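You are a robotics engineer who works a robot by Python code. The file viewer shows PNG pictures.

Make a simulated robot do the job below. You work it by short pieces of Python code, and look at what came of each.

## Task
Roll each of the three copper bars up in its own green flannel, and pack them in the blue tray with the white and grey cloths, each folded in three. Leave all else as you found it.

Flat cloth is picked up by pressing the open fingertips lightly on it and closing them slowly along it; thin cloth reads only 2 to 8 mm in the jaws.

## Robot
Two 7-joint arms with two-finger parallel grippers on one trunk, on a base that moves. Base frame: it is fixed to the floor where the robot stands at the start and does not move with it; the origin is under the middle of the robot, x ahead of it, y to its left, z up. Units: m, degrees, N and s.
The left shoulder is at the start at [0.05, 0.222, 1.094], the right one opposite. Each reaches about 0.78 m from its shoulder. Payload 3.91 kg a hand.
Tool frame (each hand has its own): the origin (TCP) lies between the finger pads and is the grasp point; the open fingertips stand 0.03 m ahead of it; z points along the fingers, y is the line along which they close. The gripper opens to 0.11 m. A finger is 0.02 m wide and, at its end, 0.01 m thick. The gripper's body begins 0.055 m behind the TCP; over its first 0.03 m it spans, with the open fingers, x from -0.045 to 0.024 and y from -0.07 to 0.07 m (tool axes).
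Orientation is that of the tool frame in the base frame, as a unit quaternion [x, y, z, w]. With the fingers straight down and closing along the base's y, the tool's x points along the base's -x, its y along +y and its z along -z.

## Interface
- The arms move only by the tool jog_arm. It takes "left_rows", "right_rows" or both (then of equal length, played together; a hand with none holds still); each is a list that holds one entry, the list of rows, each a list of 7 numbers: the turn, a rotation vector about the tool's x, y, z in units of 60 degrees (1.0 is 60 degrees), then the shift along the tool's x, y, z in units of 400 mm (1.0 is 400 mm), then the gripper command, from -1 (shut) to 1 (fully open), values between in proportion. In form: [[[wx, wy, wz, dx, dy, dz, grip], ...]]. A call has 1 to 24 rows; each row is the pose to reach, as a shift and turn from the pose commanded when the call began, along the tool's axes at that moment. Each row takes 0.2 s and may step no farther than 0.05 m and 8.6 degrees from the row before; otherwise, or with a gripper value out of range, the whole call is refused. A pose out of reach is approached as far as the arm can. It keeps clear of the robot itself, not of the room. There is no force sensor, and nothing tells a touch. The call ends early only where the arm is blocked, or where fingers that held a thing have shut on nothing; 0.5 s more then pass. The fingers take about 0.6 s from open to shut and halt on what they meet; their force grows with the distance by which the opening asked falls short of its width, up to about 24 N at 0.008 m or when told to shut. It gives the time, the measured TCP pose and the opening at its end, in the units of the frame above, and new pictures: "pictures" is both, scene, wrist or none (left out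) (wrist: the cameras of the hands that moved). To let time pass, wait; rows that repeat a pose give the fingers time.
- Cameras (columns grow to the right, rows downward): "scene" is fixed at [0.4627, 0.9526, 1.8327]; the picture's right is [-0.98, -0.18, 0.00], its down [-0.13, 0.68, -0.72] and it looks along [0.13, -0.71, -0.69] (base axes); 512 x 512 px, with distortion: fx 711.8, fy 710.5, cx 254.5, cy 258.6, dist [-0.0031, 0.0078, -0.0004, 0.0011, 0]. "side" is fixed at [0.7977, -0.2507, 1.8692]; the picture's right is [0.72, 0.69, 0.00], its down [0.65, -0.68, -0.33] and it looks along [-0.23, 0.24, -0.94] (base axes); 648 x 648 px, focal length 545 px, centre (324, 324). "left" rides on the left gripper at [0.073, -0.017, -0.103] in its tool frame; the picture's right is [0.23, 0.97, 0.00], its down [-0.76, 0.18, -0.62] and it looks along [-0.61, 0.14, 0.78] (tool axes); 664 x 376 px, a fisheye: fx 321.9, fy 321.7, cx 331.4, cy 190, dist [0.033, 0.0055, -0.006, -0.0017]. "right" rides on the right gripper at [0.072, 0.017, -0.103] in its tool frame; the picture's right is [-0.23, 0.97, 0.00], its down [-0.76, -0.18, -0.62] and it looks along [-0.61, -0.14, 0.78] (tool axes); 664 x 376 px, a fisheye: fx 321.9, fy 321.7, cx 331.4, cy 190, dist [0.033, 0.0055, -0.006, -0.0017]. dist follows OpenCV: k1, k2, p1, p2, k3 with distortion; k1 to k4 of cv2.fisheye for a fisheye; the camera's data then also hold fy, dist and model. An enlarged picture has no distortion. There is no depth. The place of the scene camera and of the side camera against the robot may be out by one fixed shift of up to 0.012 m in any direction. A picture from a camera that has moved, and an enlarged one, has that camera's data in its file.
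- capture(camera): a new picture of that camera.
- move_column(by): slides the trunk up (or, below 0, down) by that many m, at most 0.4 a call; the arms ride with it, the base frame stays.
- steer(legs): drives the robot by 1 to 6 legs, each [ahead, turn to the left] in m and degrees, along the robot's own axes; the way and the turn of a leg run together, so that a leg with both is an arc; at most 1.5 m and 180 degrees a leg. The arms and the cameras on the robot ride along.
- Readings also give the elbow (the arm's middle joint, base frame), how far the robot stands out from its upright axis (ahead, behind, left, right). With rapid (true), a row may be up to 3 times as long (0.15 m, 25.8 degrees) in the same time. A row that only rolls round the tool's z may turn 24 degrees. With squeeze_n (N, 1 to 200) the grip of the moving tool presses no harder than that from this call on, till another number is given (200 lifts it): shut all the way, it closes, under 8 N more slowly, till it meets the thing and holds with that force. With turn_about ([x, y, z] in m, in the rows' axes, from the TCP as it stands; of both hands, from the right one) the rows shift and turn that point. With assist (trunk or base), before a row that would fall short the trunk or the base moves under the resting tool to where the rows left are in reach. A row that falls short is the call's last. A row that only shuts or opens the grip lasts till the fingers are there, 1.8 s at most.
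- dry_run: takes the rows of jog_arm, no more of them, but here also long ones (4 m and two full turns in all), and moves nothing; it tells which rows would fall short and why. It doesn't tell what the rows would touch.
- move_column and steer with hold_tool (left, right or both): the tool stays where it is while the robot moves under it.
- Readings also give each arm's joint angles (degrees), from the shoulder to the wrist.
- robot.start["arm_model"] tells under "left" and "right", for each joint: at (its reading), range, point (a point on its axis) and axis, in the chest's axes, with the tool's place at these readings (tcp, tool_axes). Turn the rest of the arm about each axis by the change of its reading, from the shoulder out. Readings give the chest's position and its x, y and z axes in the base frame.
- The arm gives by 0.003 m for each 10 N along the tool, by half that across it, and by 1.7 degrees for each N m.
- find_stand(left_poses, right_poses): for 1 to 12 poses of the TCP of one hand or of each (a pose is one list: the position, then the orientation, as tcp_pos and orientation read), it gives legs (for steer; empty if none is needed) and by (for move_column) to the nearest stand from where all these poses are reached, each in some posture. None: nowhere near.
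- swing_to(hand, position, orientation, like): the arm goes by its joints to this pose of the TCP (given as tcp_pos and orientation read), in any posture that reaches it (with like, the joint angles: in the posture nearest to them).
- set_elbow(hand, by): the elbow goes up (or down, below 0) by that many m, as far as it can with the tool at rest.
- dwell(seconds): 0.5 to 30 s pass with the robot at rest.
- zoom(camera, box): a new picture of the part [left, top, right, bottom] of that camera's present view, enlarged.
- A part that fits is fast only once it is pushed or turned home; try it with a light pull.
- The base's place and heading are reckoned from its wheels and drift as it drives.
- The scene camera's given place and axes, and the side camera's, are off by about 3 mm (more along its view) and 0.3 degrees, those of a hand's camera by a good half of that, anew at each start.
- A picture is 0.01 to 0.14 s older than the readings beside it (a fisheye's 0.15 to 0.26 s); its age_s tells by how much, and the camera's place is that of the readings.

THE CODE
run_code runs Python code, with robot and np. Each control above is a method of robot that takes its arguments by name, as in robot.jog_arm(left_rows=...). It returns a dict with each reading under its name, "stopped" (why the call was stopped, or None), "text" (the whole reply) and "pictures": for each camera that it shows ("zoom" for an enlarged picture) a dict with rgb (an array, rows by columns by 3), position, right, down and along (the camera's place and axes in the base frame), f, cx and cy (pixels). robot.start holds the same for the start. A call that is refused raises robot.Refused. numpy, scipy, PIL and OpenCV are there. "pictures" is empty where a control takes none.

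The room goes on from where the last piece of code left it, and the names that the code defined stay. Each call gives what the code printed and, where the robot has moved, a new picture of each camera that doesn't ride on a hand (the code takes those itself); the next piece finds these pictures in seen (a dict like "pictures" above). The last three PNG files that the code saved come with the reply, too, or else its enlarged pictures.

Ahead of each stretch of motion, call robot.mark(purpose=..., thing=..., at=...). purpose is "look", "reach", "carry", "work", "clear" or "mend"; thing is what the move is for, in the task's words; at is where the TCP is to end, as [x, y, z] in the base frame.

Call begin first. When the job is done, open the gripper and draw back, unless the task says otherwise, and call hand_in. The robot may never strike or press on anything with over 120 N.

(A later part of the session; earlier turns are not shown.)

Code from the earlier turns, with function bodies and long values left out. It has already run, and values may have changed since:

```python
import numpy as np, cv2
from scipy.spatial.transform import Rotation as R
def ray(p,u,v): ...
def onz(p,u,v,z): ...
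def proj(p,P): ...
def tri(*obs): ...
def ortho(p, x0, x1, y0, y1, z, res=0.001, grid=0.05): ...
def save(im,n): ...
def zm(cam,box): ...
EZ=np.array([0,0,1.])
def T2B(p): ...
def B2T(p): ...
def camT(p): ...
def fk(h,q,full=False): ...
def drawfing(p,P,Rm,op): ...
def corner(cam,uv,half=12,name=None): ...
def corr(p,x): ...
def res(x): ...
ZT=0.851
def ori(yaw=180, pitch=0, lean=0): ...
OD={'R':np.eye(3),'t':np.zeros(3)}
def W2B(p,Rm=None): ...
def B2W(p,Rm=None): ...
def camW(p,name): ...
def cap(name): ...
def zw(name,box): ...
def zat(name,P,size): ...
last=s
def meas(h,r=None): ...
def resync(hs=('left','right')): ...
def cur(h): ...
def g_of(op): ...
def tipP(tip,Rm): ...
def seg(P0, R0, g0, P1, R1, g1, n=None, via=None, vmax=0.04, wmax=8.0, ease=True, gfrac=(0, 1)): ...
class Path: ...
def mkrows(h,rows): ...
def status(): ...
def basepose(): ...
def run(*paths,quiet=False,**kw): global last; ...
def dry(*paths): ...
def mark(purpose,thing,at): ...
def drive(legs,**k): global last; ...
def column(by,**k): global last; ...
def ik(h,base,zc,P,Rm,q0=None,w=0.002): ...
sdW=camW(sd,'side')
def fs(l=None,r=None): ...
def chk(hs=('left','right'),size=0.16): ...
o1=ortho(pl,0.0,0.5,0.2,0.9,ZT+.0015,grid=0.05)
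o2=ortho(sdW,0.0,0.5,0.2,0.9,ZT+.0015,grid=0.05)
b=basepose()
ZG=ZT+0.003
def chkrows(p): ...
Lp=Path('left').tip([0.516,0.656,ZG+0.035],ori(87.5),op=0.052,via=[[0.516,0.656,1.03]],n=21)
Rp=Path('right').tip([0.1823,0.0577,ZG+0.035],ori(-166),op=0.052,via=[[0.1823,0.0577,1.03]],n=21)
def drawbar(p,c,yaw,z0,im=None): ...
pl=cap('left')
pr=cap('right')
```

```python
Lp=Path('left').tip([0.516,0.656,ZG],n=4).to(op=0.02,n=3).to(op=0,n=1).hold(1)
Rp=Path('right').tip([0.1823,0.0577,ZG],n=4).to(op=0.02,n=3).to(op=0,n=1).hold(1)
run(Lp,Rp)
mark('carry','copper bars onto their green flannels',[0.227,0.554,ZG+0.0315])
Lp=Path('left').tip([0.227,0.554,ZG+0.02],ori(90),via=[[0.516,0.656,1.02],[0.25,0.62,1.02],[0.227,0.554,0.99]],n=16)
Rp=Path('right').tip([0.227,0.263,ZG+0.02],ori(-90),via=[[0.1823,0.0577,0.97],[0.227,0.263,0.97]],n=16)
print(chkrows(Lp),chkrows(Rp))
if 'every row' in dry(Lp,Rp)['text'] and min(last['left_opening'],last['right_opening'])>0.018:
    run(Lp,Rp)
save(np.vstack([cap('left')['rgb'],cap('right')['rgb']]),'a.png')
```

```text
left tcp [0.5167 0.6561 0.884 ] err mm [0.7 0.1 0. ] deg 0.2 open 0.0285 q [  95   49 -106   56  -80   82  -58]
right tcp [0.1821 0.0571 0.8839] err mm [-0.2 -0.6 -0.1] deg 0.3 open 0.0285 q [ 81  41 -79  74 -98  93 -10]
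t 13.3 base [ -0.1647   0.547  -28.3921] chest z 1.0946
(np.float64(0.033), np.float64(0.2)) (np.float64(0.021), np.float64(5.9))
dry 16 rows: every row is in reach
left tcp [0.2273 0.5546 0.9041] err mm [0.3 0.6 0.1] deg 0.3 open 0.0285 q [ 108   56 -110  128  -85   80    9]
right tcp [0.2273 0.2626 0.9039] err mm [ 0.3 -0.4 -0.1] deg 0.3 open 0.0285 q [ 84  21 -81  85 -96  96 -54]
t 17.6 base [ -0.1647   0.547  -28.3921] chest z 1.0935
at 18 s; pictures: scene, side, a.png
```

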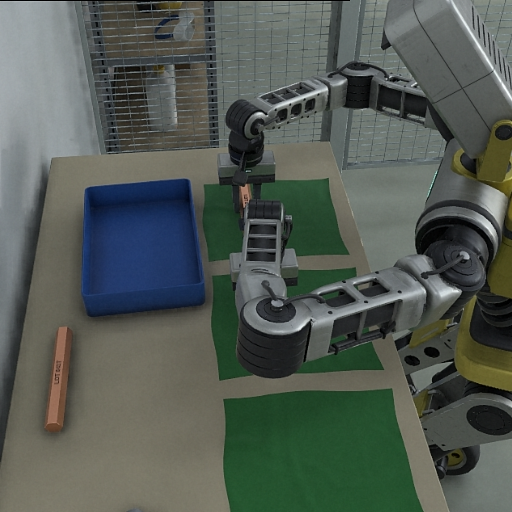

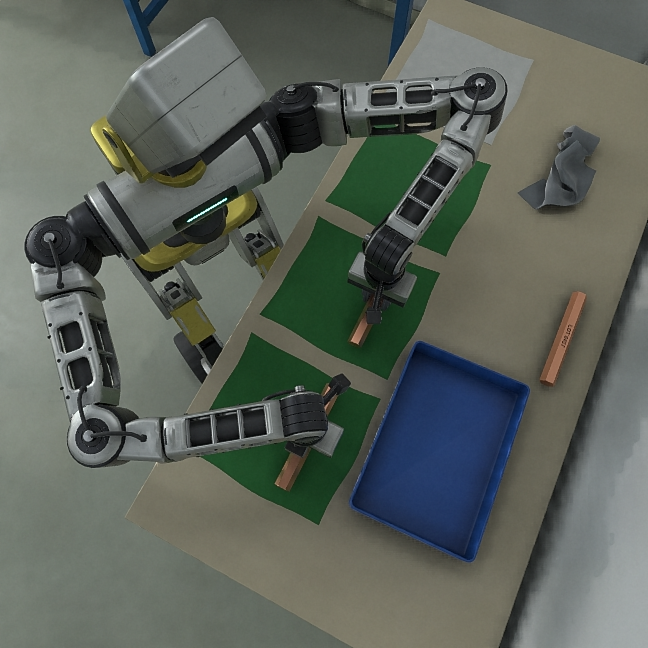

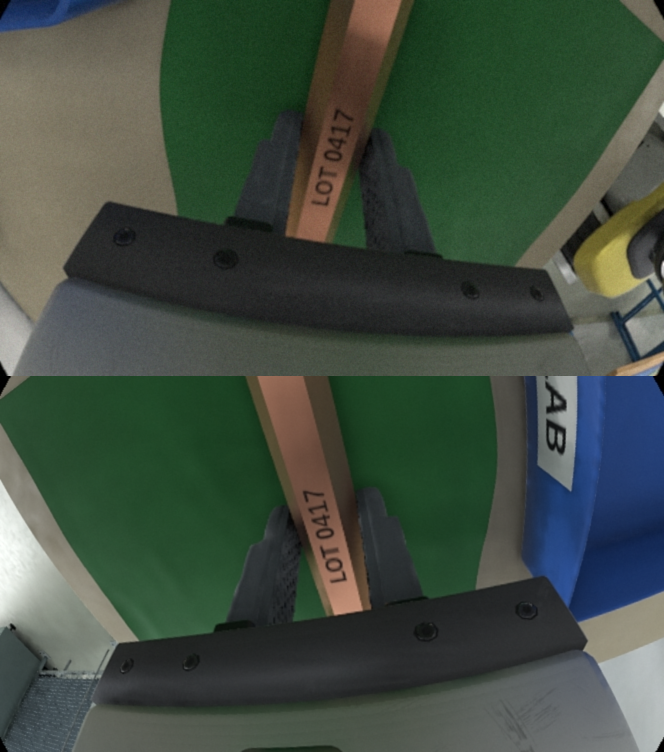

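```python
Lp=Path('left').tip([0.227,0.554,ZG+0.001],n=4).hold(1).to(op=0.046,n=2)
Rp=Path('right').tip([0.227,0.263,ZG+0.001],n=4).hold(1).to(op=0.046,n=2)
run(Lp,Rp)
R2=ori(90,5,-9)
mark('reach','third copper bar',tipP([0.581,0.652,ZT+0.006],R2))
Lp=Path('left').tip([0.581,0.655,ZT+0.04],R2,op=0.048,via=[[0.227,0.554,1.02],[0.40,0.64,1.02],[0.575,0.66,1.0]],n=18)
Rp=Path('right').tip([0.298,0.175,ZT+0.05],ori(180),op=0.044,via=[[0.227,0.263,1.0],[0.27,0.2,0.99]],n=18)
print(chkrows(Lp),chkrows(Rp))
r=dry(Lp,Rp)
```

```text
left tcp [0.2272 0.5545 0.8852] err mm [0.2 0.5 0.2] deg 0.4 open 0.0456 q [ 105   55 -111  128  -89   78   10]
right tcp [0.2268 0.2634 0.8857] err mm [-0.2  0.4  0.7] deg 0.3 open 0.0456 q [ 82  21 -82  85 -98  94 -55]
t 20.1 base [ -0.1647   0.547  -28.3921] chest z 1.0935
(np.float64(0.032), np.float64(0.7)) (np.float64(0.013), np.float64(6.3))
dry 18 rows: every row is in reach
at 20 s; pictures: scene, side
```

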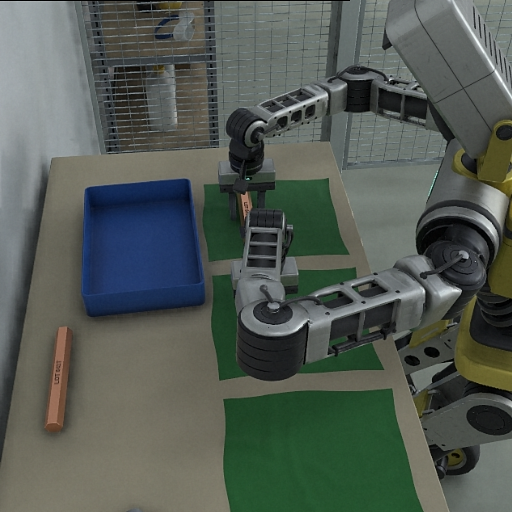

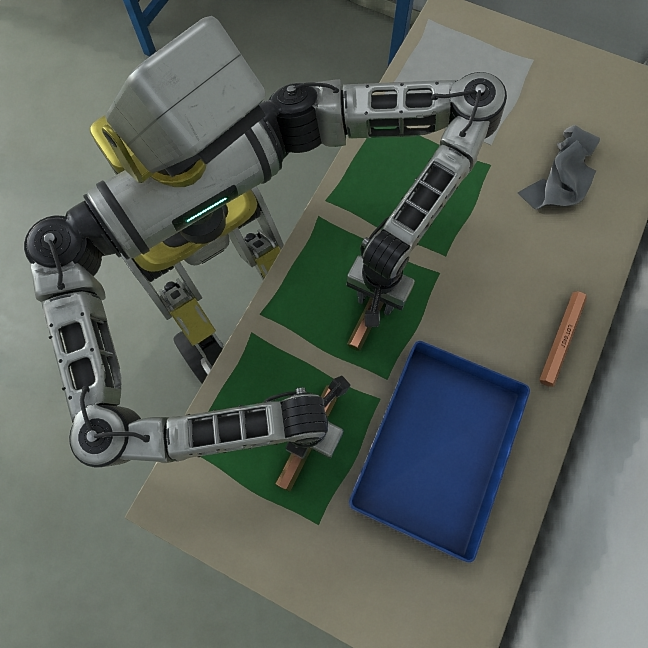

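```python
Lp.tip([0.581,0.652,ZT+0.0065],n=4).to(op=0.02,n=1).to(op=0,n=1)
r=dry(Lp,Rp)
if 'every row' in r['text']:
    run(Lp,Rp)
save(np.vstack([cap('left')['rgb'],cap('right')['rgb']]),'a.png')
```

```text
dry 24 rows: every row is in reach
left tcp [0.579  0.657  0.8876] err mm [0.6 0.4 0.6] deg 0.4 open 0.0285 q [  91   38 -101   26  -72   79  -75]
right tcp [0.2981 0.1741 0.9309] err mm [ 0.1 -0.9 -0.1] deg 0.2 open 0.0456 q [ 88  12 -79  50 -98  97   9]
t 26.4 base [ -0.1647   0.547  -28.3921] chest z 1.093
at 26 s; pictures: scene, side, a.png
```

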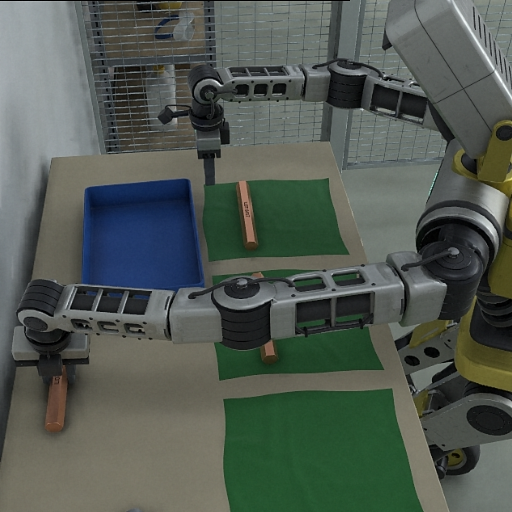

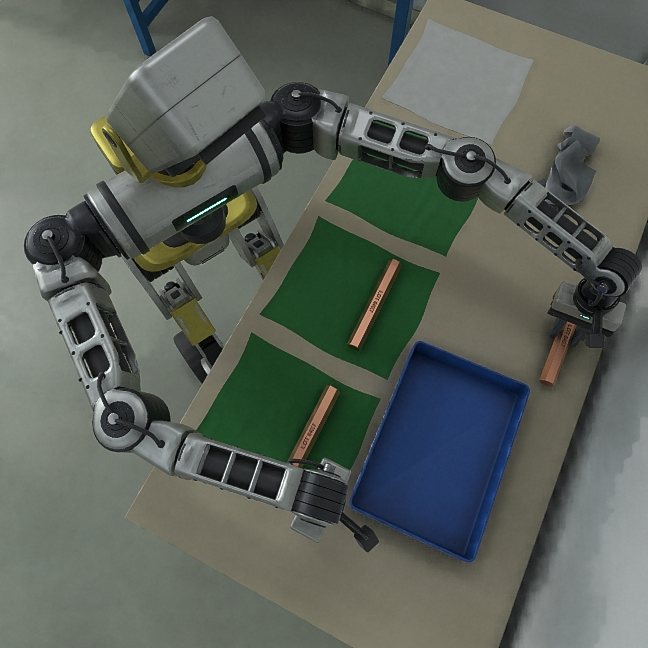

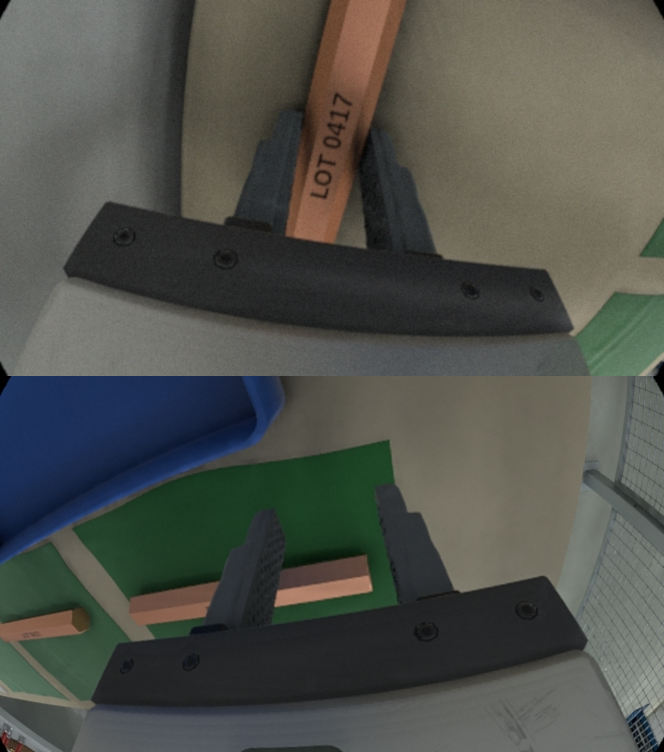

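```python
mark('carry','third copper bar onto its green flannel',tipP([0.227,0.844,ZT+0.008],R2))
Lp=Path('left').tip([0.227,0.844,ZT+0.022],via=[[0.575,0.657,0.97],[0.227,0.848,0.98]],n=17).tip([0.227,0.844,ZT+0.0078],n=4).hold(1).to(op=0.042,n=2)
print(chkrows(Lp))
r=dry(Lp)
if 'every row' in r['text']: run(Lp)
```

```text
(np.float64(0.033), 0)
dry 24 rows: every row is in reach
left tcp [0.2249 0.8491 0.8889] err mm [0.5 0.4 0.6] deg 0.3 open 0.0425 q [ 112  131 -104  131  -94   92  -59]
right tcp [0.298  0.1742 0.9306] err mm [-0.  -0.8 -0.4] deg 0.2 open 0.0456 q [ 88  12 -79  50 -98  97   9]
t 31.7 base [ -0.1647   0.547  -28.3921] chest z 1.0947
at 32 s; pictures: scene, side
```

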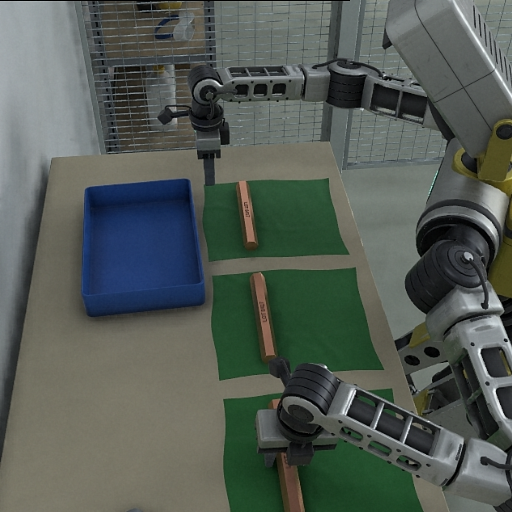

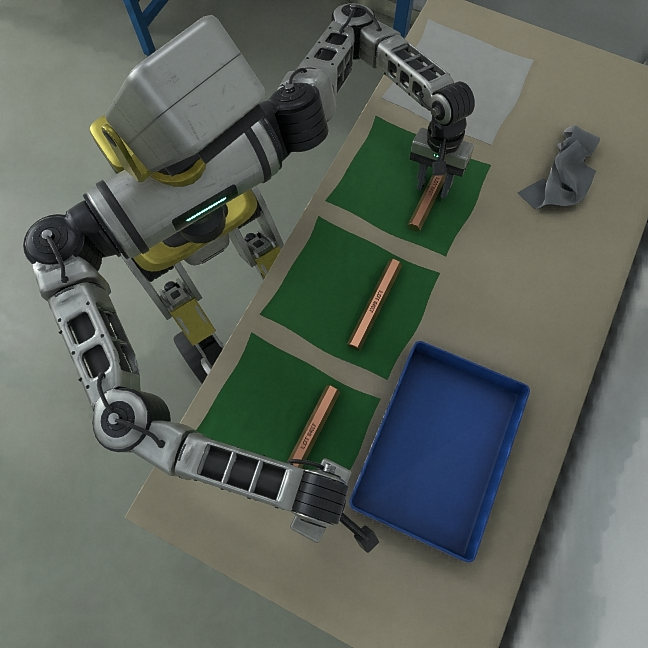

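```python
mark('reach','far edge of the first green flannel',[0.301,0.363,ZT+0.04])
Lp=Path('left').tip([0.301,0.363,ZT+0.012],ori(180),op=0.040,via=[[0.225,0.849,1.04],[0.31,0.70,1.02],[0.28,0.40,1.02],[0.30,0.363,0.98]],n=24,gfrac=(0.3,0.5))
Rp=Path('right').hold(17).tip([0.298,0.1645,ZT+0.012],op=0.040,n=7,gfrac=(0,0.1))
print(chkrows(Lp),chkrows(Rp))
for P,Rm,g in Lp.rows[:5]: print(P)
r=dry(Lp,Rp)
if 'every row' in r['text']: run(Lp,Rp)
save(np.vstack([cap('left')['rgb'],cap('right')['rgb']]),'a.png')
```

```text
(np.float64(0.032), np.float64(4.7)) (np.float64(0.007), 0)
[0.2244 0.8486 0.8917]
[0.2247 0.8482 0.9017]
[0.226  0.8459 0.9181]
[0.2293 0.8388 0.9401]
[0.2359 0.8221 0.9639]
dry 24 rows: every row is in reach
left tcp [0.3012 0.363  0.893 ] err mm [ 0.2 -0.   0. ] deg 0.2 open 0.0394 q [ 91  19 -94  80 -88  87  89]
right tcp [0.2978 0.1641 0.8927] err mm [-0.2 -0.4 -0.3] deg 0.1 open 0.0397 q [ 85  12 -81  49 -99  93   7]
t 36.8 base [ -0.1647   0.547  -28.3921] chest z 1.0926
at 37 s; pictures: scene, side, a.png
```

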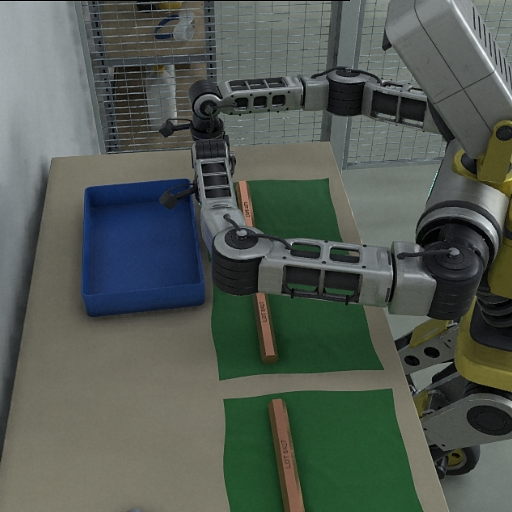

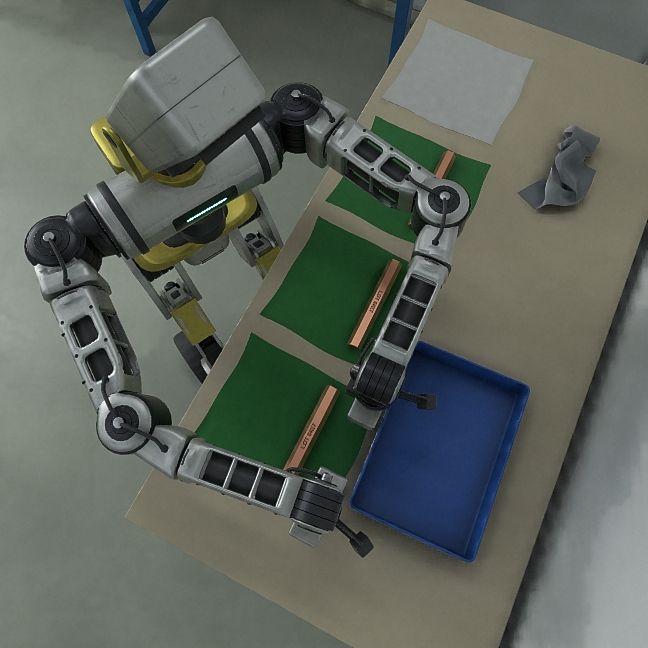

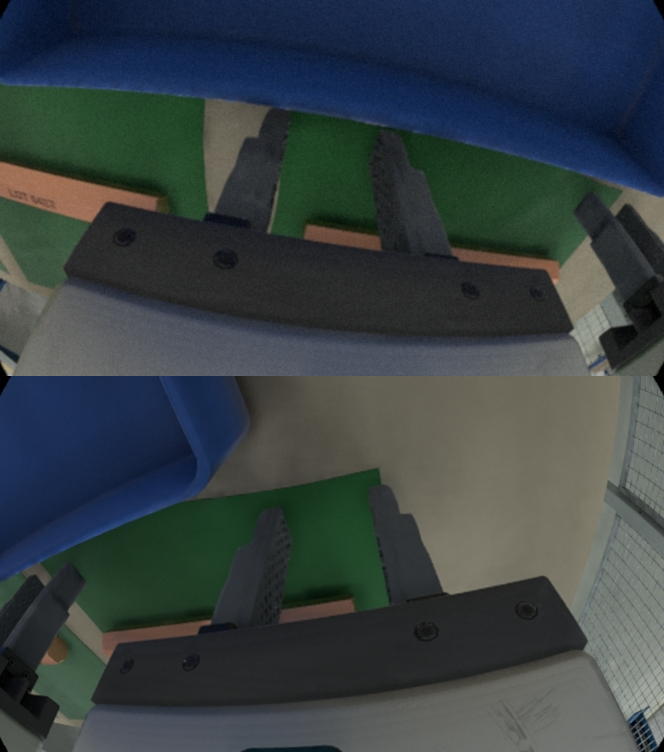

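```python
Lp=Path('left').tip([0.301,0.362,ZT],n=4)
Rp=Path('right').tip([0.298,0.1655,ZT],n=4)
run(Lp,Rp)
def wr(box=(232,50,452,230)):
    return np.hstack([zm('left',list(box))['rgb'],zm('right',list(box))['rgb']])
save(wr(),'a.png')
```

```text
left tcp [0.3009 0.3622 0.8818] err mm [-0.1  0.2  0.8] deg 0.2 open 0.0394 q [ 90  19 -94  79 -89  86  89]
right tcp [0.2977 0.1654 0.882 ] err mm [-0.3 -0.1  1. ] deg 0.1 open 0.0397 q [  84   12  -81   49 -100   92    8]
t 37.9 base [ -0.1647   0.547  -28.3921] chest z 1.0927
at 38 s; pictures: scene, side, a.png
```

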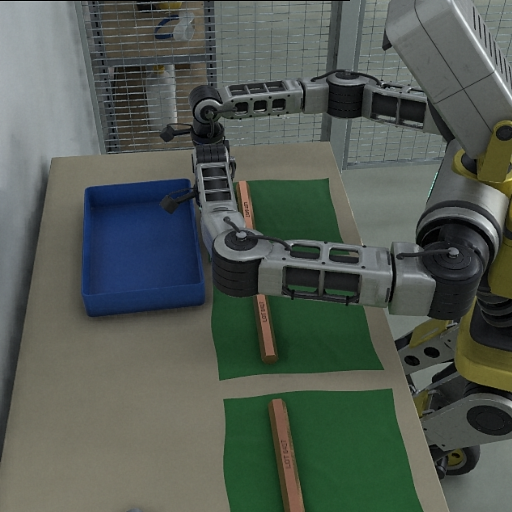

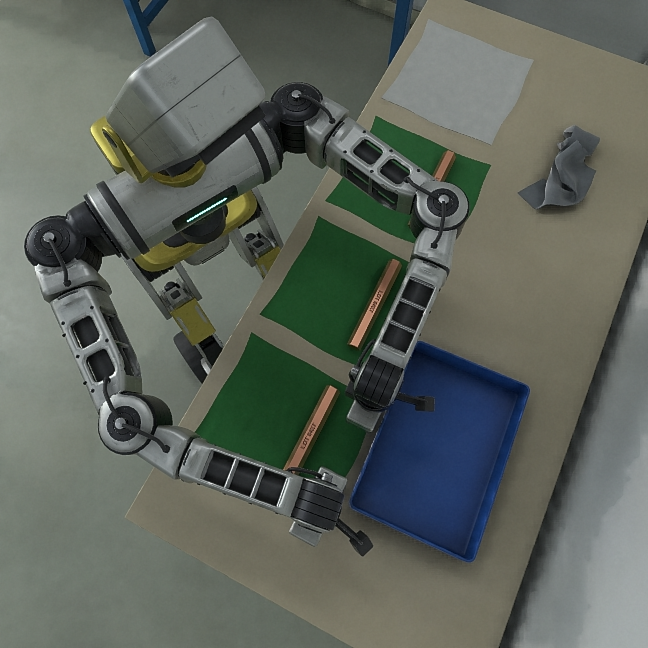

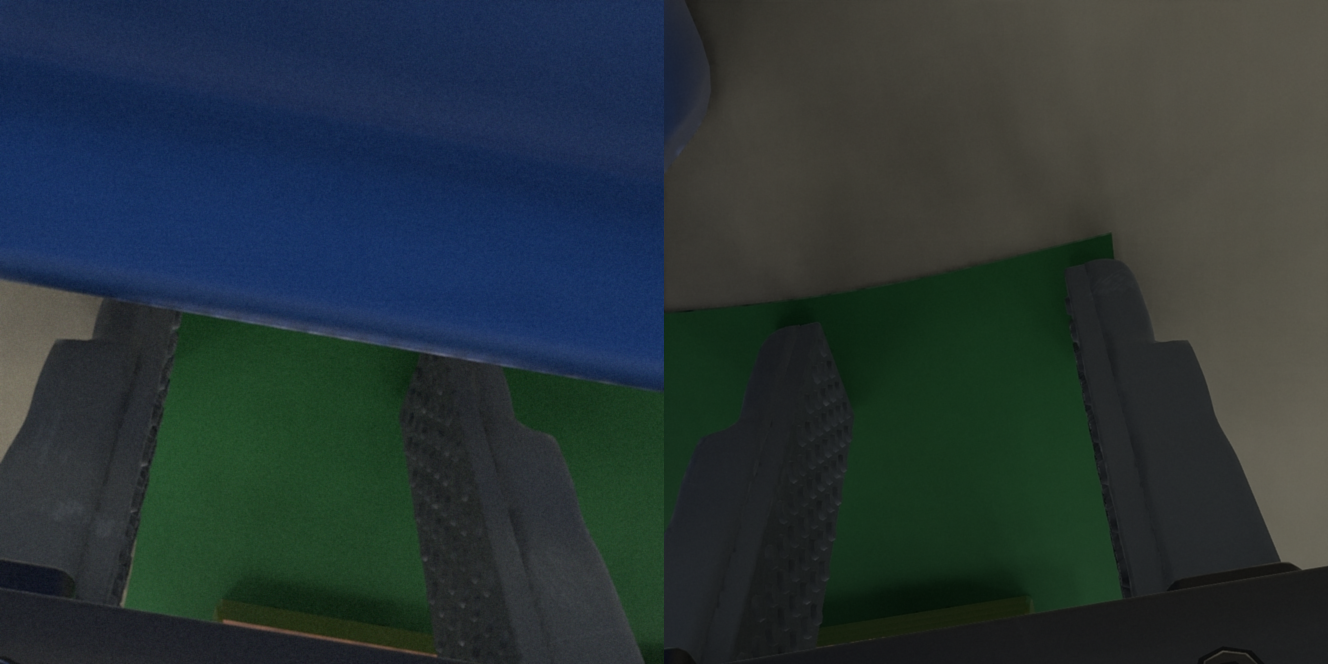

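```python
mark('work','pinch the first green flannel',[0.301,0.344,ZT+0.03])
Lp=Path('left').by([0,-0.018,0],op=0.004,n=8,ease=False).to(op=0,n=1).hold(1)
Rp=Path('right').by([0,0.018,0],op=0.004,n=8,ease=False).to(op=0,n=1).hold(1)
r=dry(Lp,Rp)
if 'every row' in r['text']: run(Lp,Rp)
save(wr((200,30,460,230)),'a.png')
save(zat('side',[0.26,0.26,ZT],0.36)['rgb'],'b.png')
```

```text
dry 10 rows: every row is in reach
left tcp [0.3007 0.3444 0.8816] err mm [-0.3  0.4  0.6] deg 0.2 open 0.0 q [ 90  16 -94  75 -89  86  88]
right tcp [0.2978 0.1836 0.882 ] err mm [-0.2  0.1  1. ] deg 0.3 open 0.0022 q [  84   12  -81   52 -100   92   11]
t 40.5 base [ -0.1647   0.547  -28.3921] chest z 1.0926
at 41 s; pictures: scene, side, a.png, b.png
```

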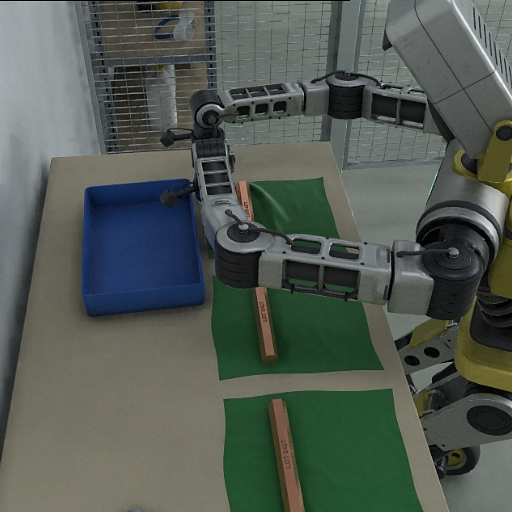

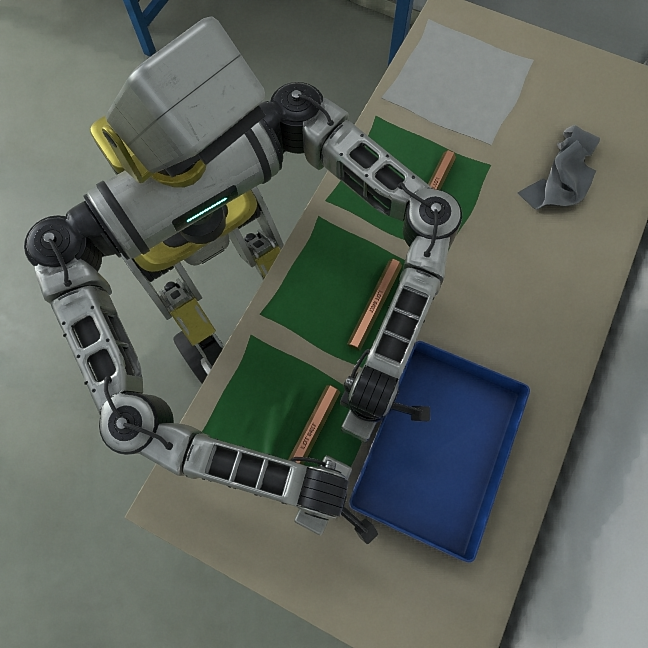

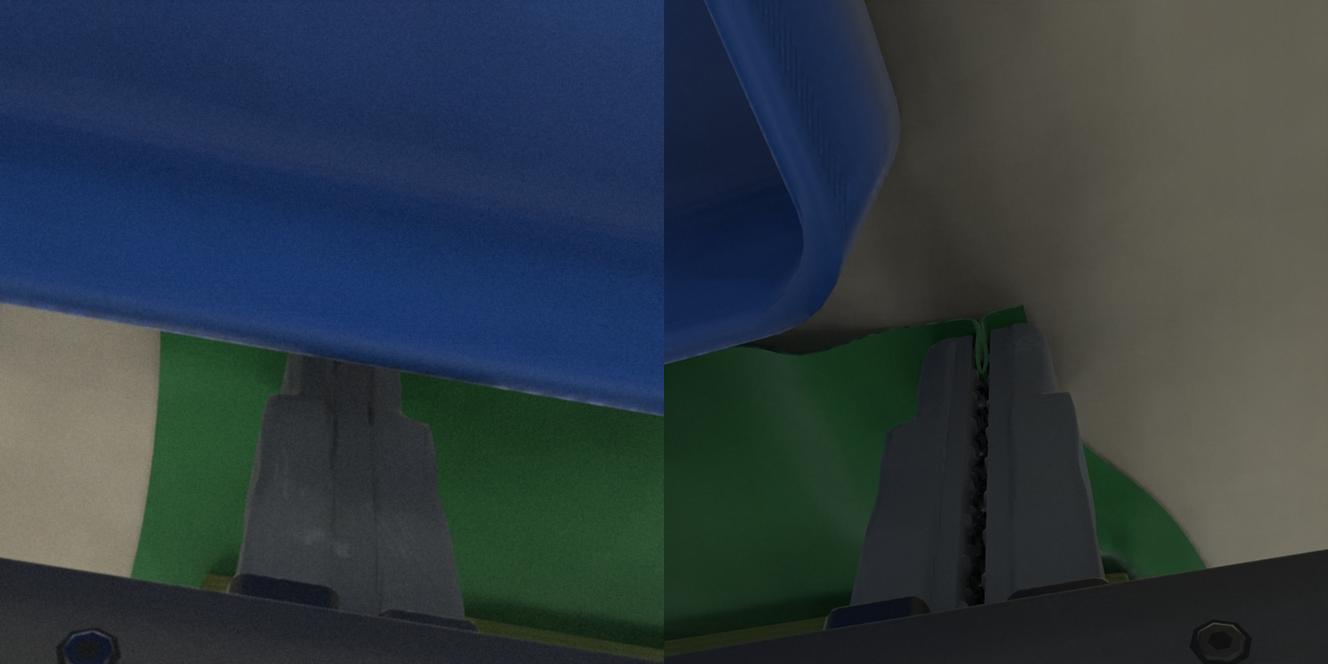

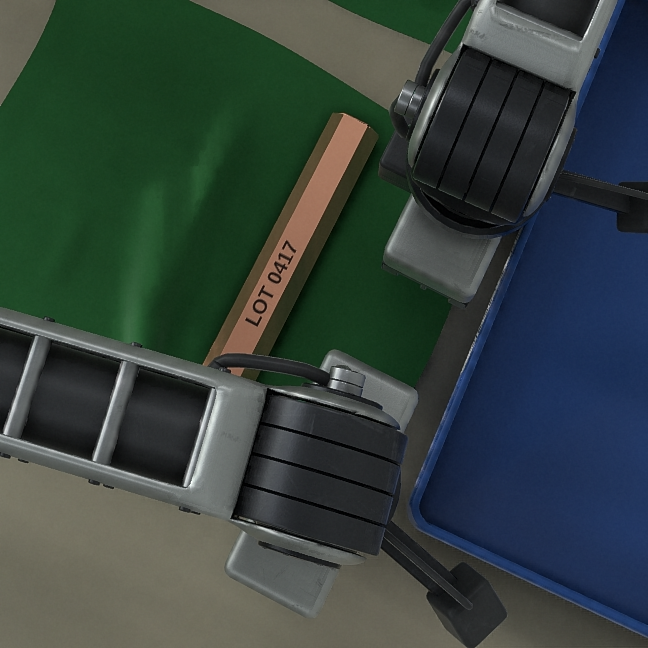

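```python
pd=zat('side',[0.2,0.28,ZT],0.45);ps=zat('scene',[0.2,0.28,ZT],0.42)
save(drawbar(pd,(0.227,0.263),0,ZT+.001),'a.png');save(cv2.resize(drawbar(ps,(0.227,0.263),0,ZT+.001),(768,768)),'b.png')
save(np.vstack([cap('left')['rgb'],cap('right')['rgb']]),'c.png')
```

```text
at 41 s; pictures: a.png, b.png, c.png
```

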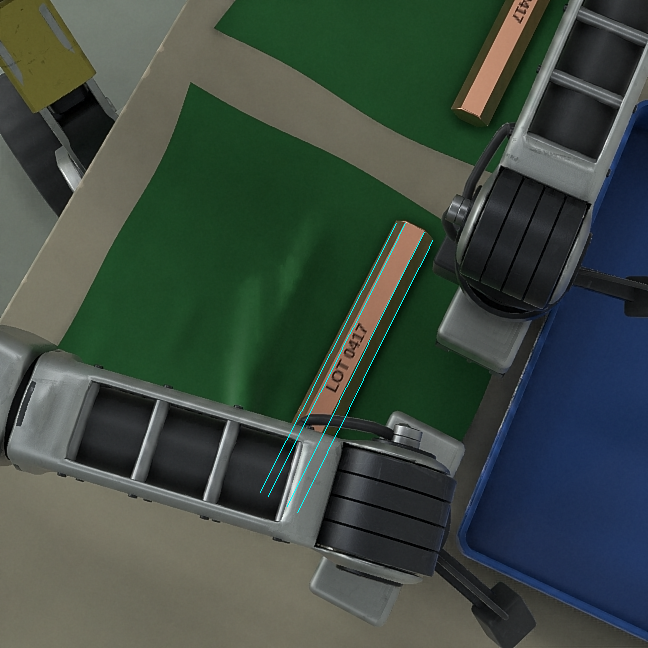

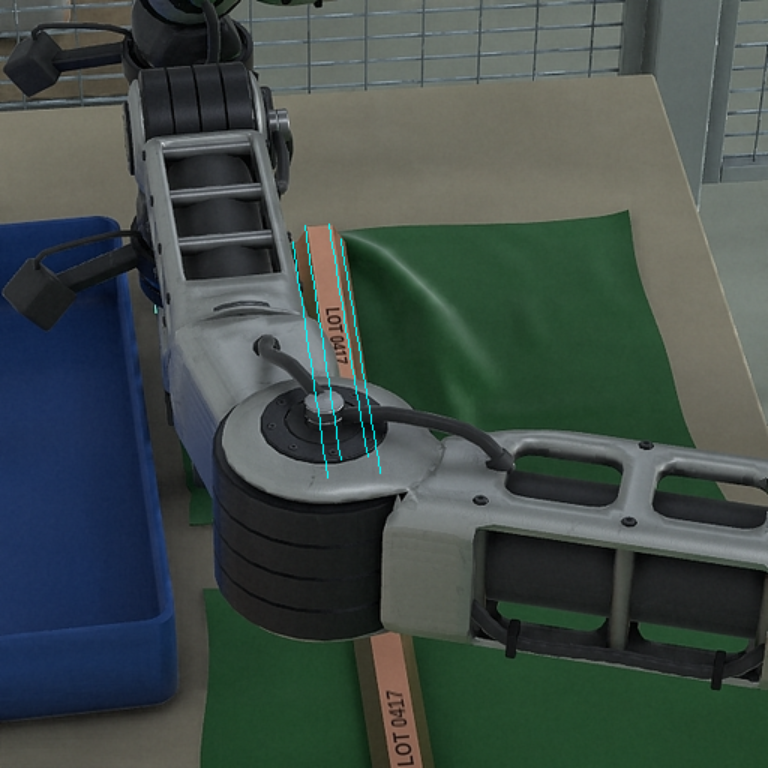

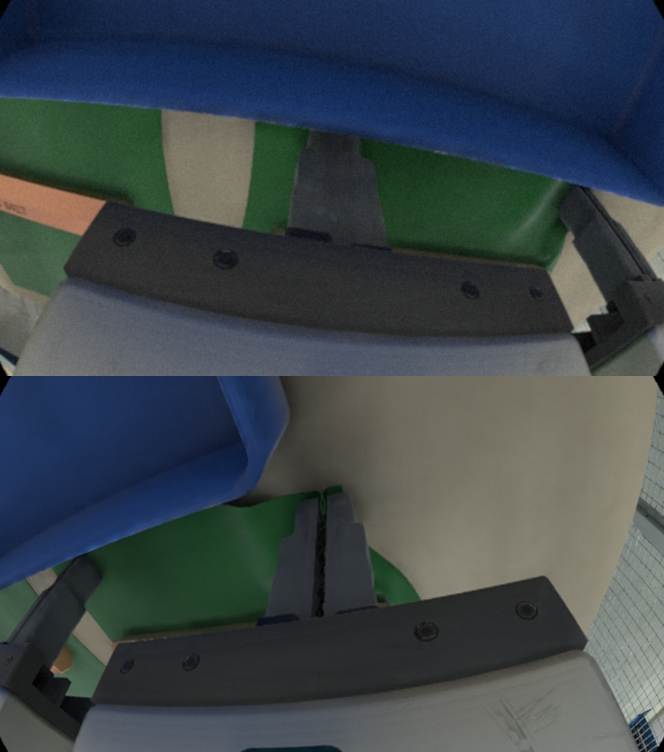

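```python
pl=cap('left');print([onz(pl,*p,ZT+.0015) for p in((255,123),(250,170),(244,222))])
print([onz(ps,u/1.5,v/1.5,ZT+.0015) for u,v in((190,524),(628,211),(204,590))])
print([onz(pd,u,v,ZT+.0015) for u,v in((191,84),)],[onz(pd,u,v,ZT+.026) for u,v in((405,222),(426,231))],[onz(ps,u/1.5,v/1.5,ZT+.026) for u,v in((305,227),(329,226))])
```

```text
[array([0.301 , 0.3804, 0.8525]), array([0.2737, 0.3805, 0.8525]), array([0.2355, 0.3816, 0.8525])]
[array([0.3141, 0.3795, 0.8525]), array([0.0399, 0.1393, 0.8525]), array([0.3101, 0.4285, 0.8525])]
[array([0.034 , 0.3908, 0.8525])] [array([0.2197, 0.3634, 0.877 ]), array([0.2353, 0.3641, 0.877 ])] [array([0.2338, 0.167 , 0.877 ]), array([0.2201, 0.1674, 0.877 ])]
at 41 s; pictures: none, as the robot has not moved
```

```python
mark('mend','pinch the first green flannel again',[0.294,0.338,ZT+0.03])
Lp=Path('left').by([0,0.002,0.008],n=2).tip([0.302,0.351,ZT+0.008],op=0.04,n=3).hold(1).tip([0.302,0.351,ZT-0.0015],n=3).hold(1)
run(Lp)
Lp=Path('left').by([-0.008,-0.013,0],op=0.004,n=8,ease=False).to(op=0,n=1).hold(1)
run(Lp)
save(wr((200,30,460,230)),'a.png')
save(zat('side',[0.2,0.28,ZT],0.45)['rgb'],'b.png')
```

```text
left tcp [0.3016 0.3513 0.8814] err mm [-0.4  0.3  1.9] deg 0.2 open 0.0406 q [ 90  17 -94  76 -89  86  88]
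right tcp [0.2978 0.1836 0.882 ] err mm [-0.2  0.1  1. ] deg 0.3 open 0.0022 q [  84   12  -81   52 -100   92   11]
t 42.6 base [ -0.1647   0.547  -28.3921] chest z 1.0927
left tcp [0.294  0.3383 0.8814] err mm [-0.   0.3  1.9] deg 0.3 open 0.0019 q [ 90  15 -94  75 -89  86  89]
right tcp [0.2976 0.184  0.882 ] err mm [-0.4  0.5  1. ] deg 0.4 open 0.0022 q [ 84  12 -81  52 -99  92  10]
t 45.0 base [ -0.1647   0.547  -28.3921] chest z 1.0927
at 45 s; pictures: scene, side, a.png, b.png
```

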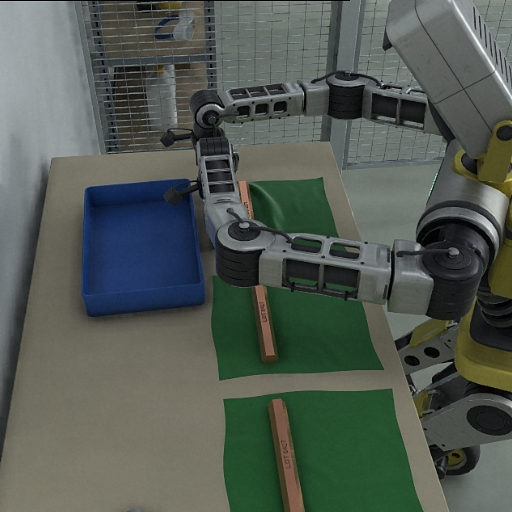

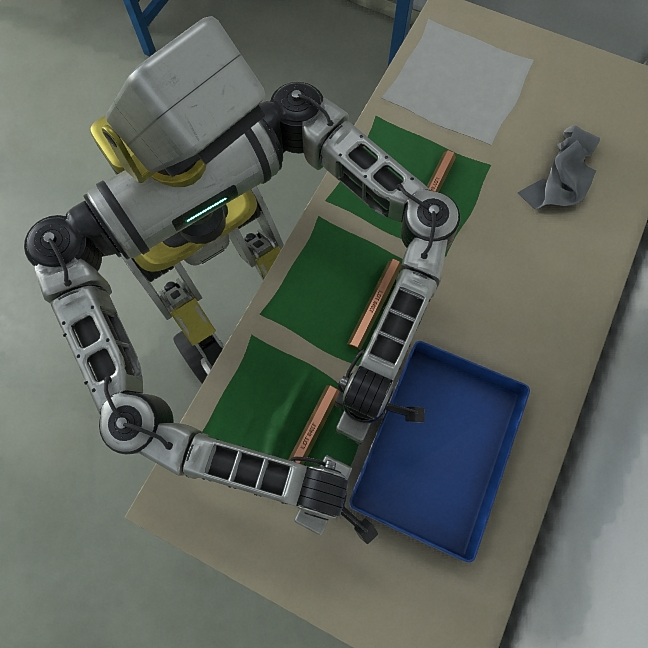

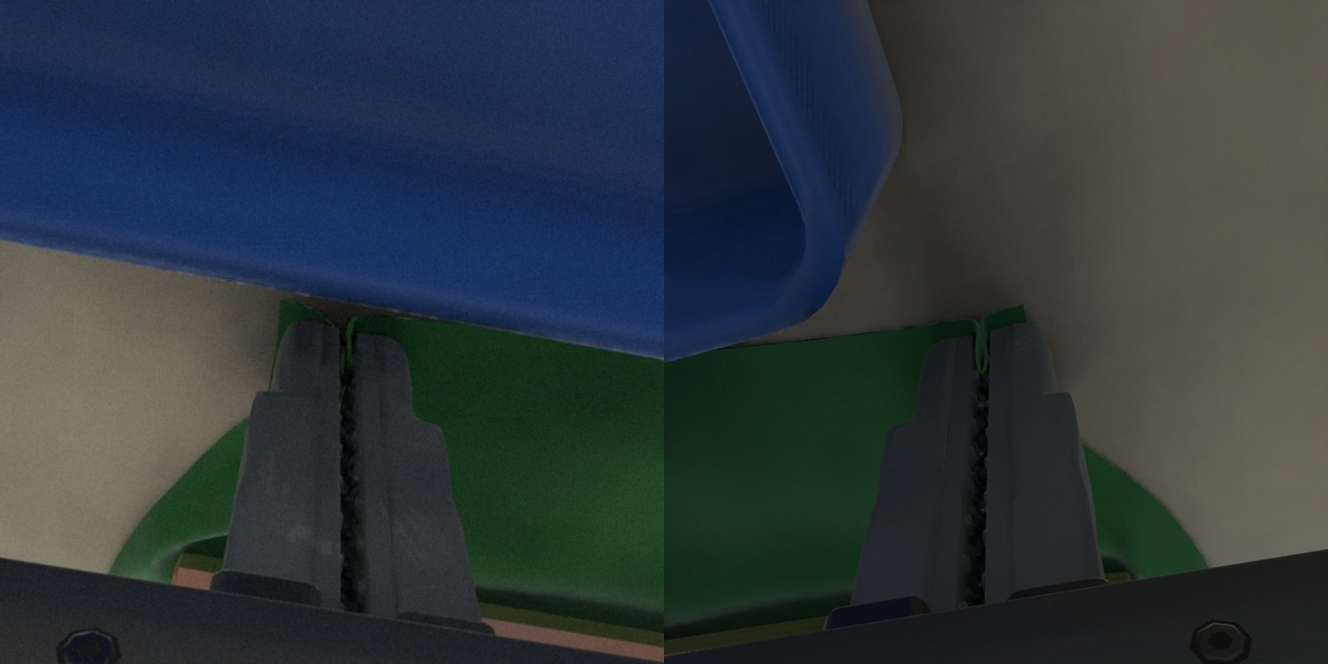

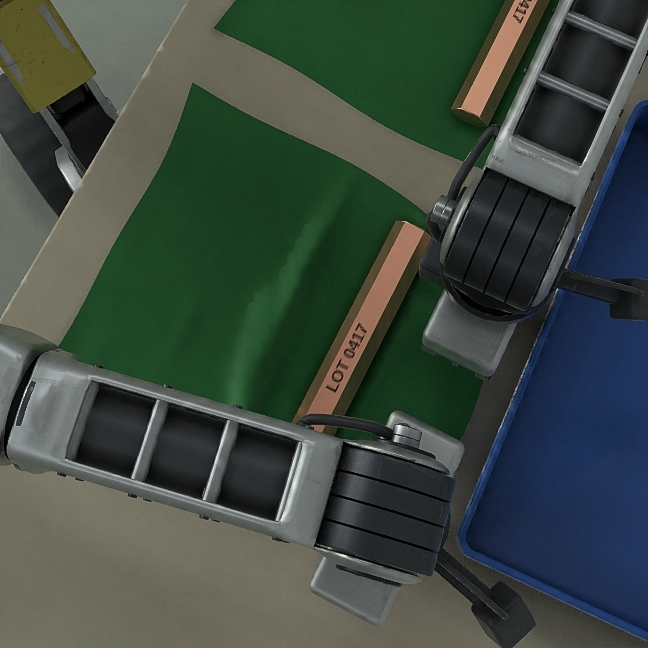

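```python
from scipy.interpolate import CubicSpline, PchipInterpolator
def spline(path,keys,n,op=None,ease=True):
    # keys: list of (t, point, pitch[, yaw]); point = the finger's near tip edge
    t=np.array([k[0] for k in keys]);Pp=PchipInterpolator(t,np.array([np.r_[k[1],k[2]] for k in keys]))
    for i in range(1,n+1):
        x=i/n
        if ease: x=x*x/(2*.15*.85) if x<.15 else (1-(1-x)**2/(2*.15*.85) if x>.85 else (x-.075)/.85)
        v=Pp(x);Rm=ori(180,v[3]);P=v[:3]-0.03*Rm[:,2]+0.01*Rm[:,0]
        path.rows.append((P,Rm,path.g))
    path.P,path.R=P,Rm;return path
def edge_of(h):
    P,Rm=cur(h);return P+0.03*Rm[:,2]-0.01*Rm[:,0]
def flap(h,ub,dv=0):
    E=edge_of(h);v=E[1]
    return spline(Path(h),[(0,E,0),(0.22,[ub+0.050,v,ZT+0.026],8),(0.42,[ub+0.031,v+dv*.3,ZT+0.044],20),(0.68,[ub-0.002,v+dv*.7,ZT+0.046],40),(0.87,[ub-0.019,v+dv,ZT+0.035],54),(1,[ub-0.027,v+dv,ZT+0.024],60)],16)
print(edge_of('left'),edge_of('right'))
Lp=flap('left',0.227,0.001);Rp=flap('right',0.227,-0.001)
print(chkrows(Lp),chkrows(Rp))
mark('work','lay the flannel edge over the first bar',Lp.P)
r=dry(Lp,Rp)
if 'every row' in r['text']: run(Lp,Rp)
def look(c,size=0.36,n=('a.png','b.png')):
    global pd,ps
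    pd=zat('side',c,size);ps=zat('scene',c,size)
    save(np.hstack([pd['rgb'],cv2.resize(ps['rgb'],(648,648),interpolation=cv2.INTER_CUBIC)]),n[0])
def hands(n='b.png'): save(np.vstack([cap('left')['rgb'],cap('right')['rgb']]),n)
look([0.2,0.27,ZT+.02]);hands()
```

```text
[0.284  0.338  0.8495] [0.288  0.1835 0.851 ]
(np.float64(0.013), np.float64(5.9)) (np.float64(0.013), np.float64(5.9))
dry 16 rows: every row is in reach
left tcp [0.1789 0.3388 0.8992] err mm [-0.1 -0.2  0.5] deg 0.7 open 0.0019 q [ 103  -14 -119  104 -119  107  147]
right tcp [0.1786 0.1836 0.9007] err mm [-0.4  1.1  2. ] deg 0.6 open 0.0022 q [  54   63  -72  127 -156   42   55]
t 48.7 base [ -0.1647   0.547  -28.3921] chest z 1.0938
at 49 s; pictures: scene, side, a.png, b.png
```

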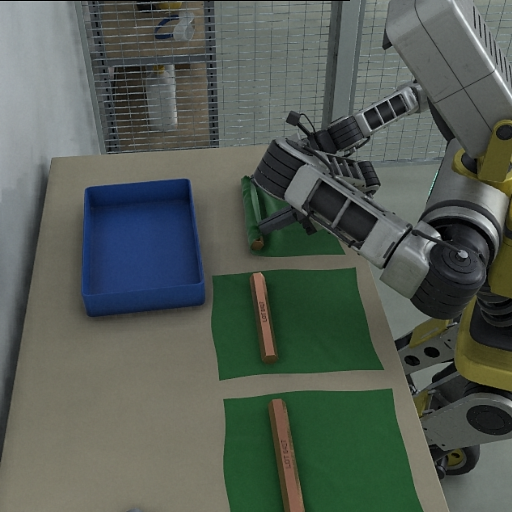

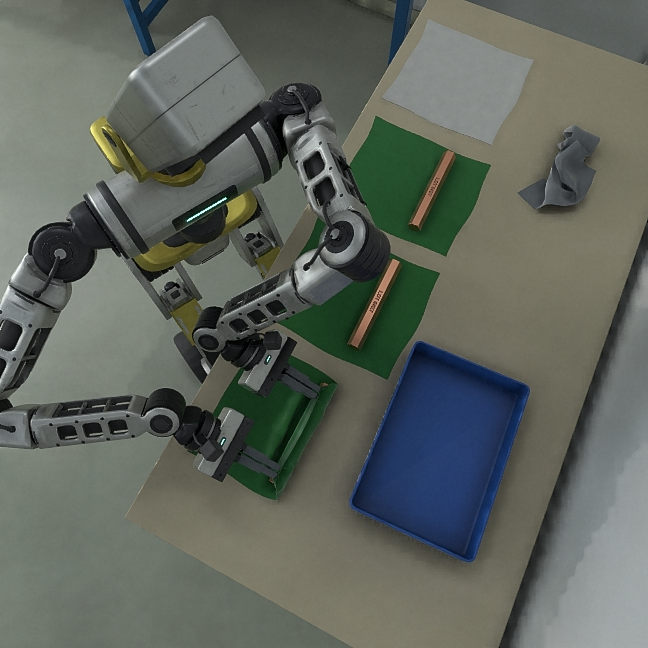

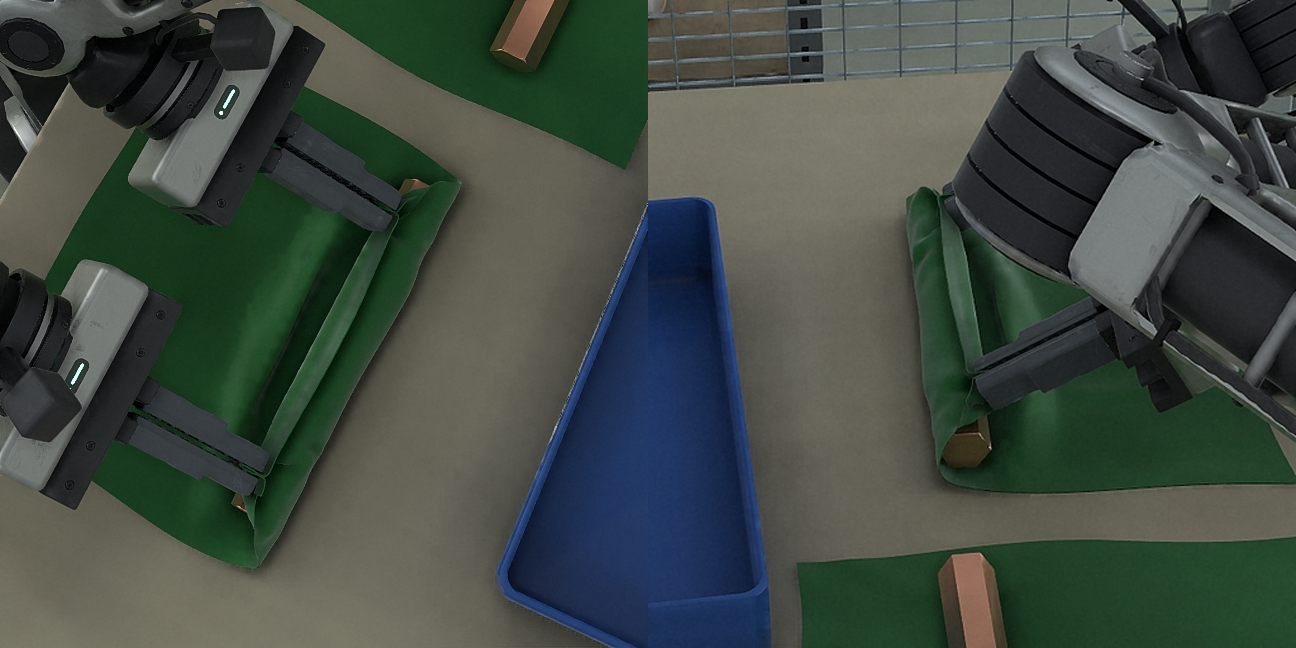

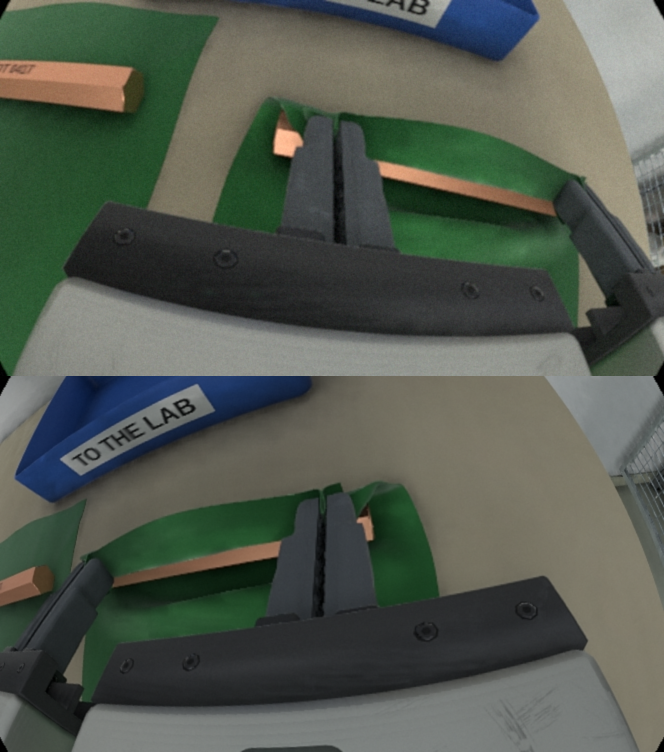

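```python
def pull(h):
    E=edge_of(h);return spline(Path(h),[(0,E,60),(0.6,[0.179,E[1],ZT+0.024],56),(1,[0.171,E[1],ZT+0.015],53)],8)
Lp=pull('left');Rp=pull('right')
mark('work','lay the flannel edge over the first bar',Lp.P)
r=dry(Lp,Rp)
if 'every row' in r['text']: run(Lp,Rp)
look([0.2,0.27,ZT+.02],0.3);hands()
```

```text
dry 8 rows: every row is in reach
left tcp [0.1532 0.3389 0.8931] err mm [ 0.1 -0.1  1.1] deg 0.3 open 0.0019 q [ 102  -13 -114  105 -115  106  147]
right tcp [0.1527 0.1835 0.8923] err mm [-0.4  1.   0.3] deg 0.5 open 0.0022 q [  59   66  -75  130 -147   46   51]
t 50.7 base [ -0.1647   0.547  -28.3921] chest z 1.0935
at 51 s; pictures: scene, side, a.png, b.png
```

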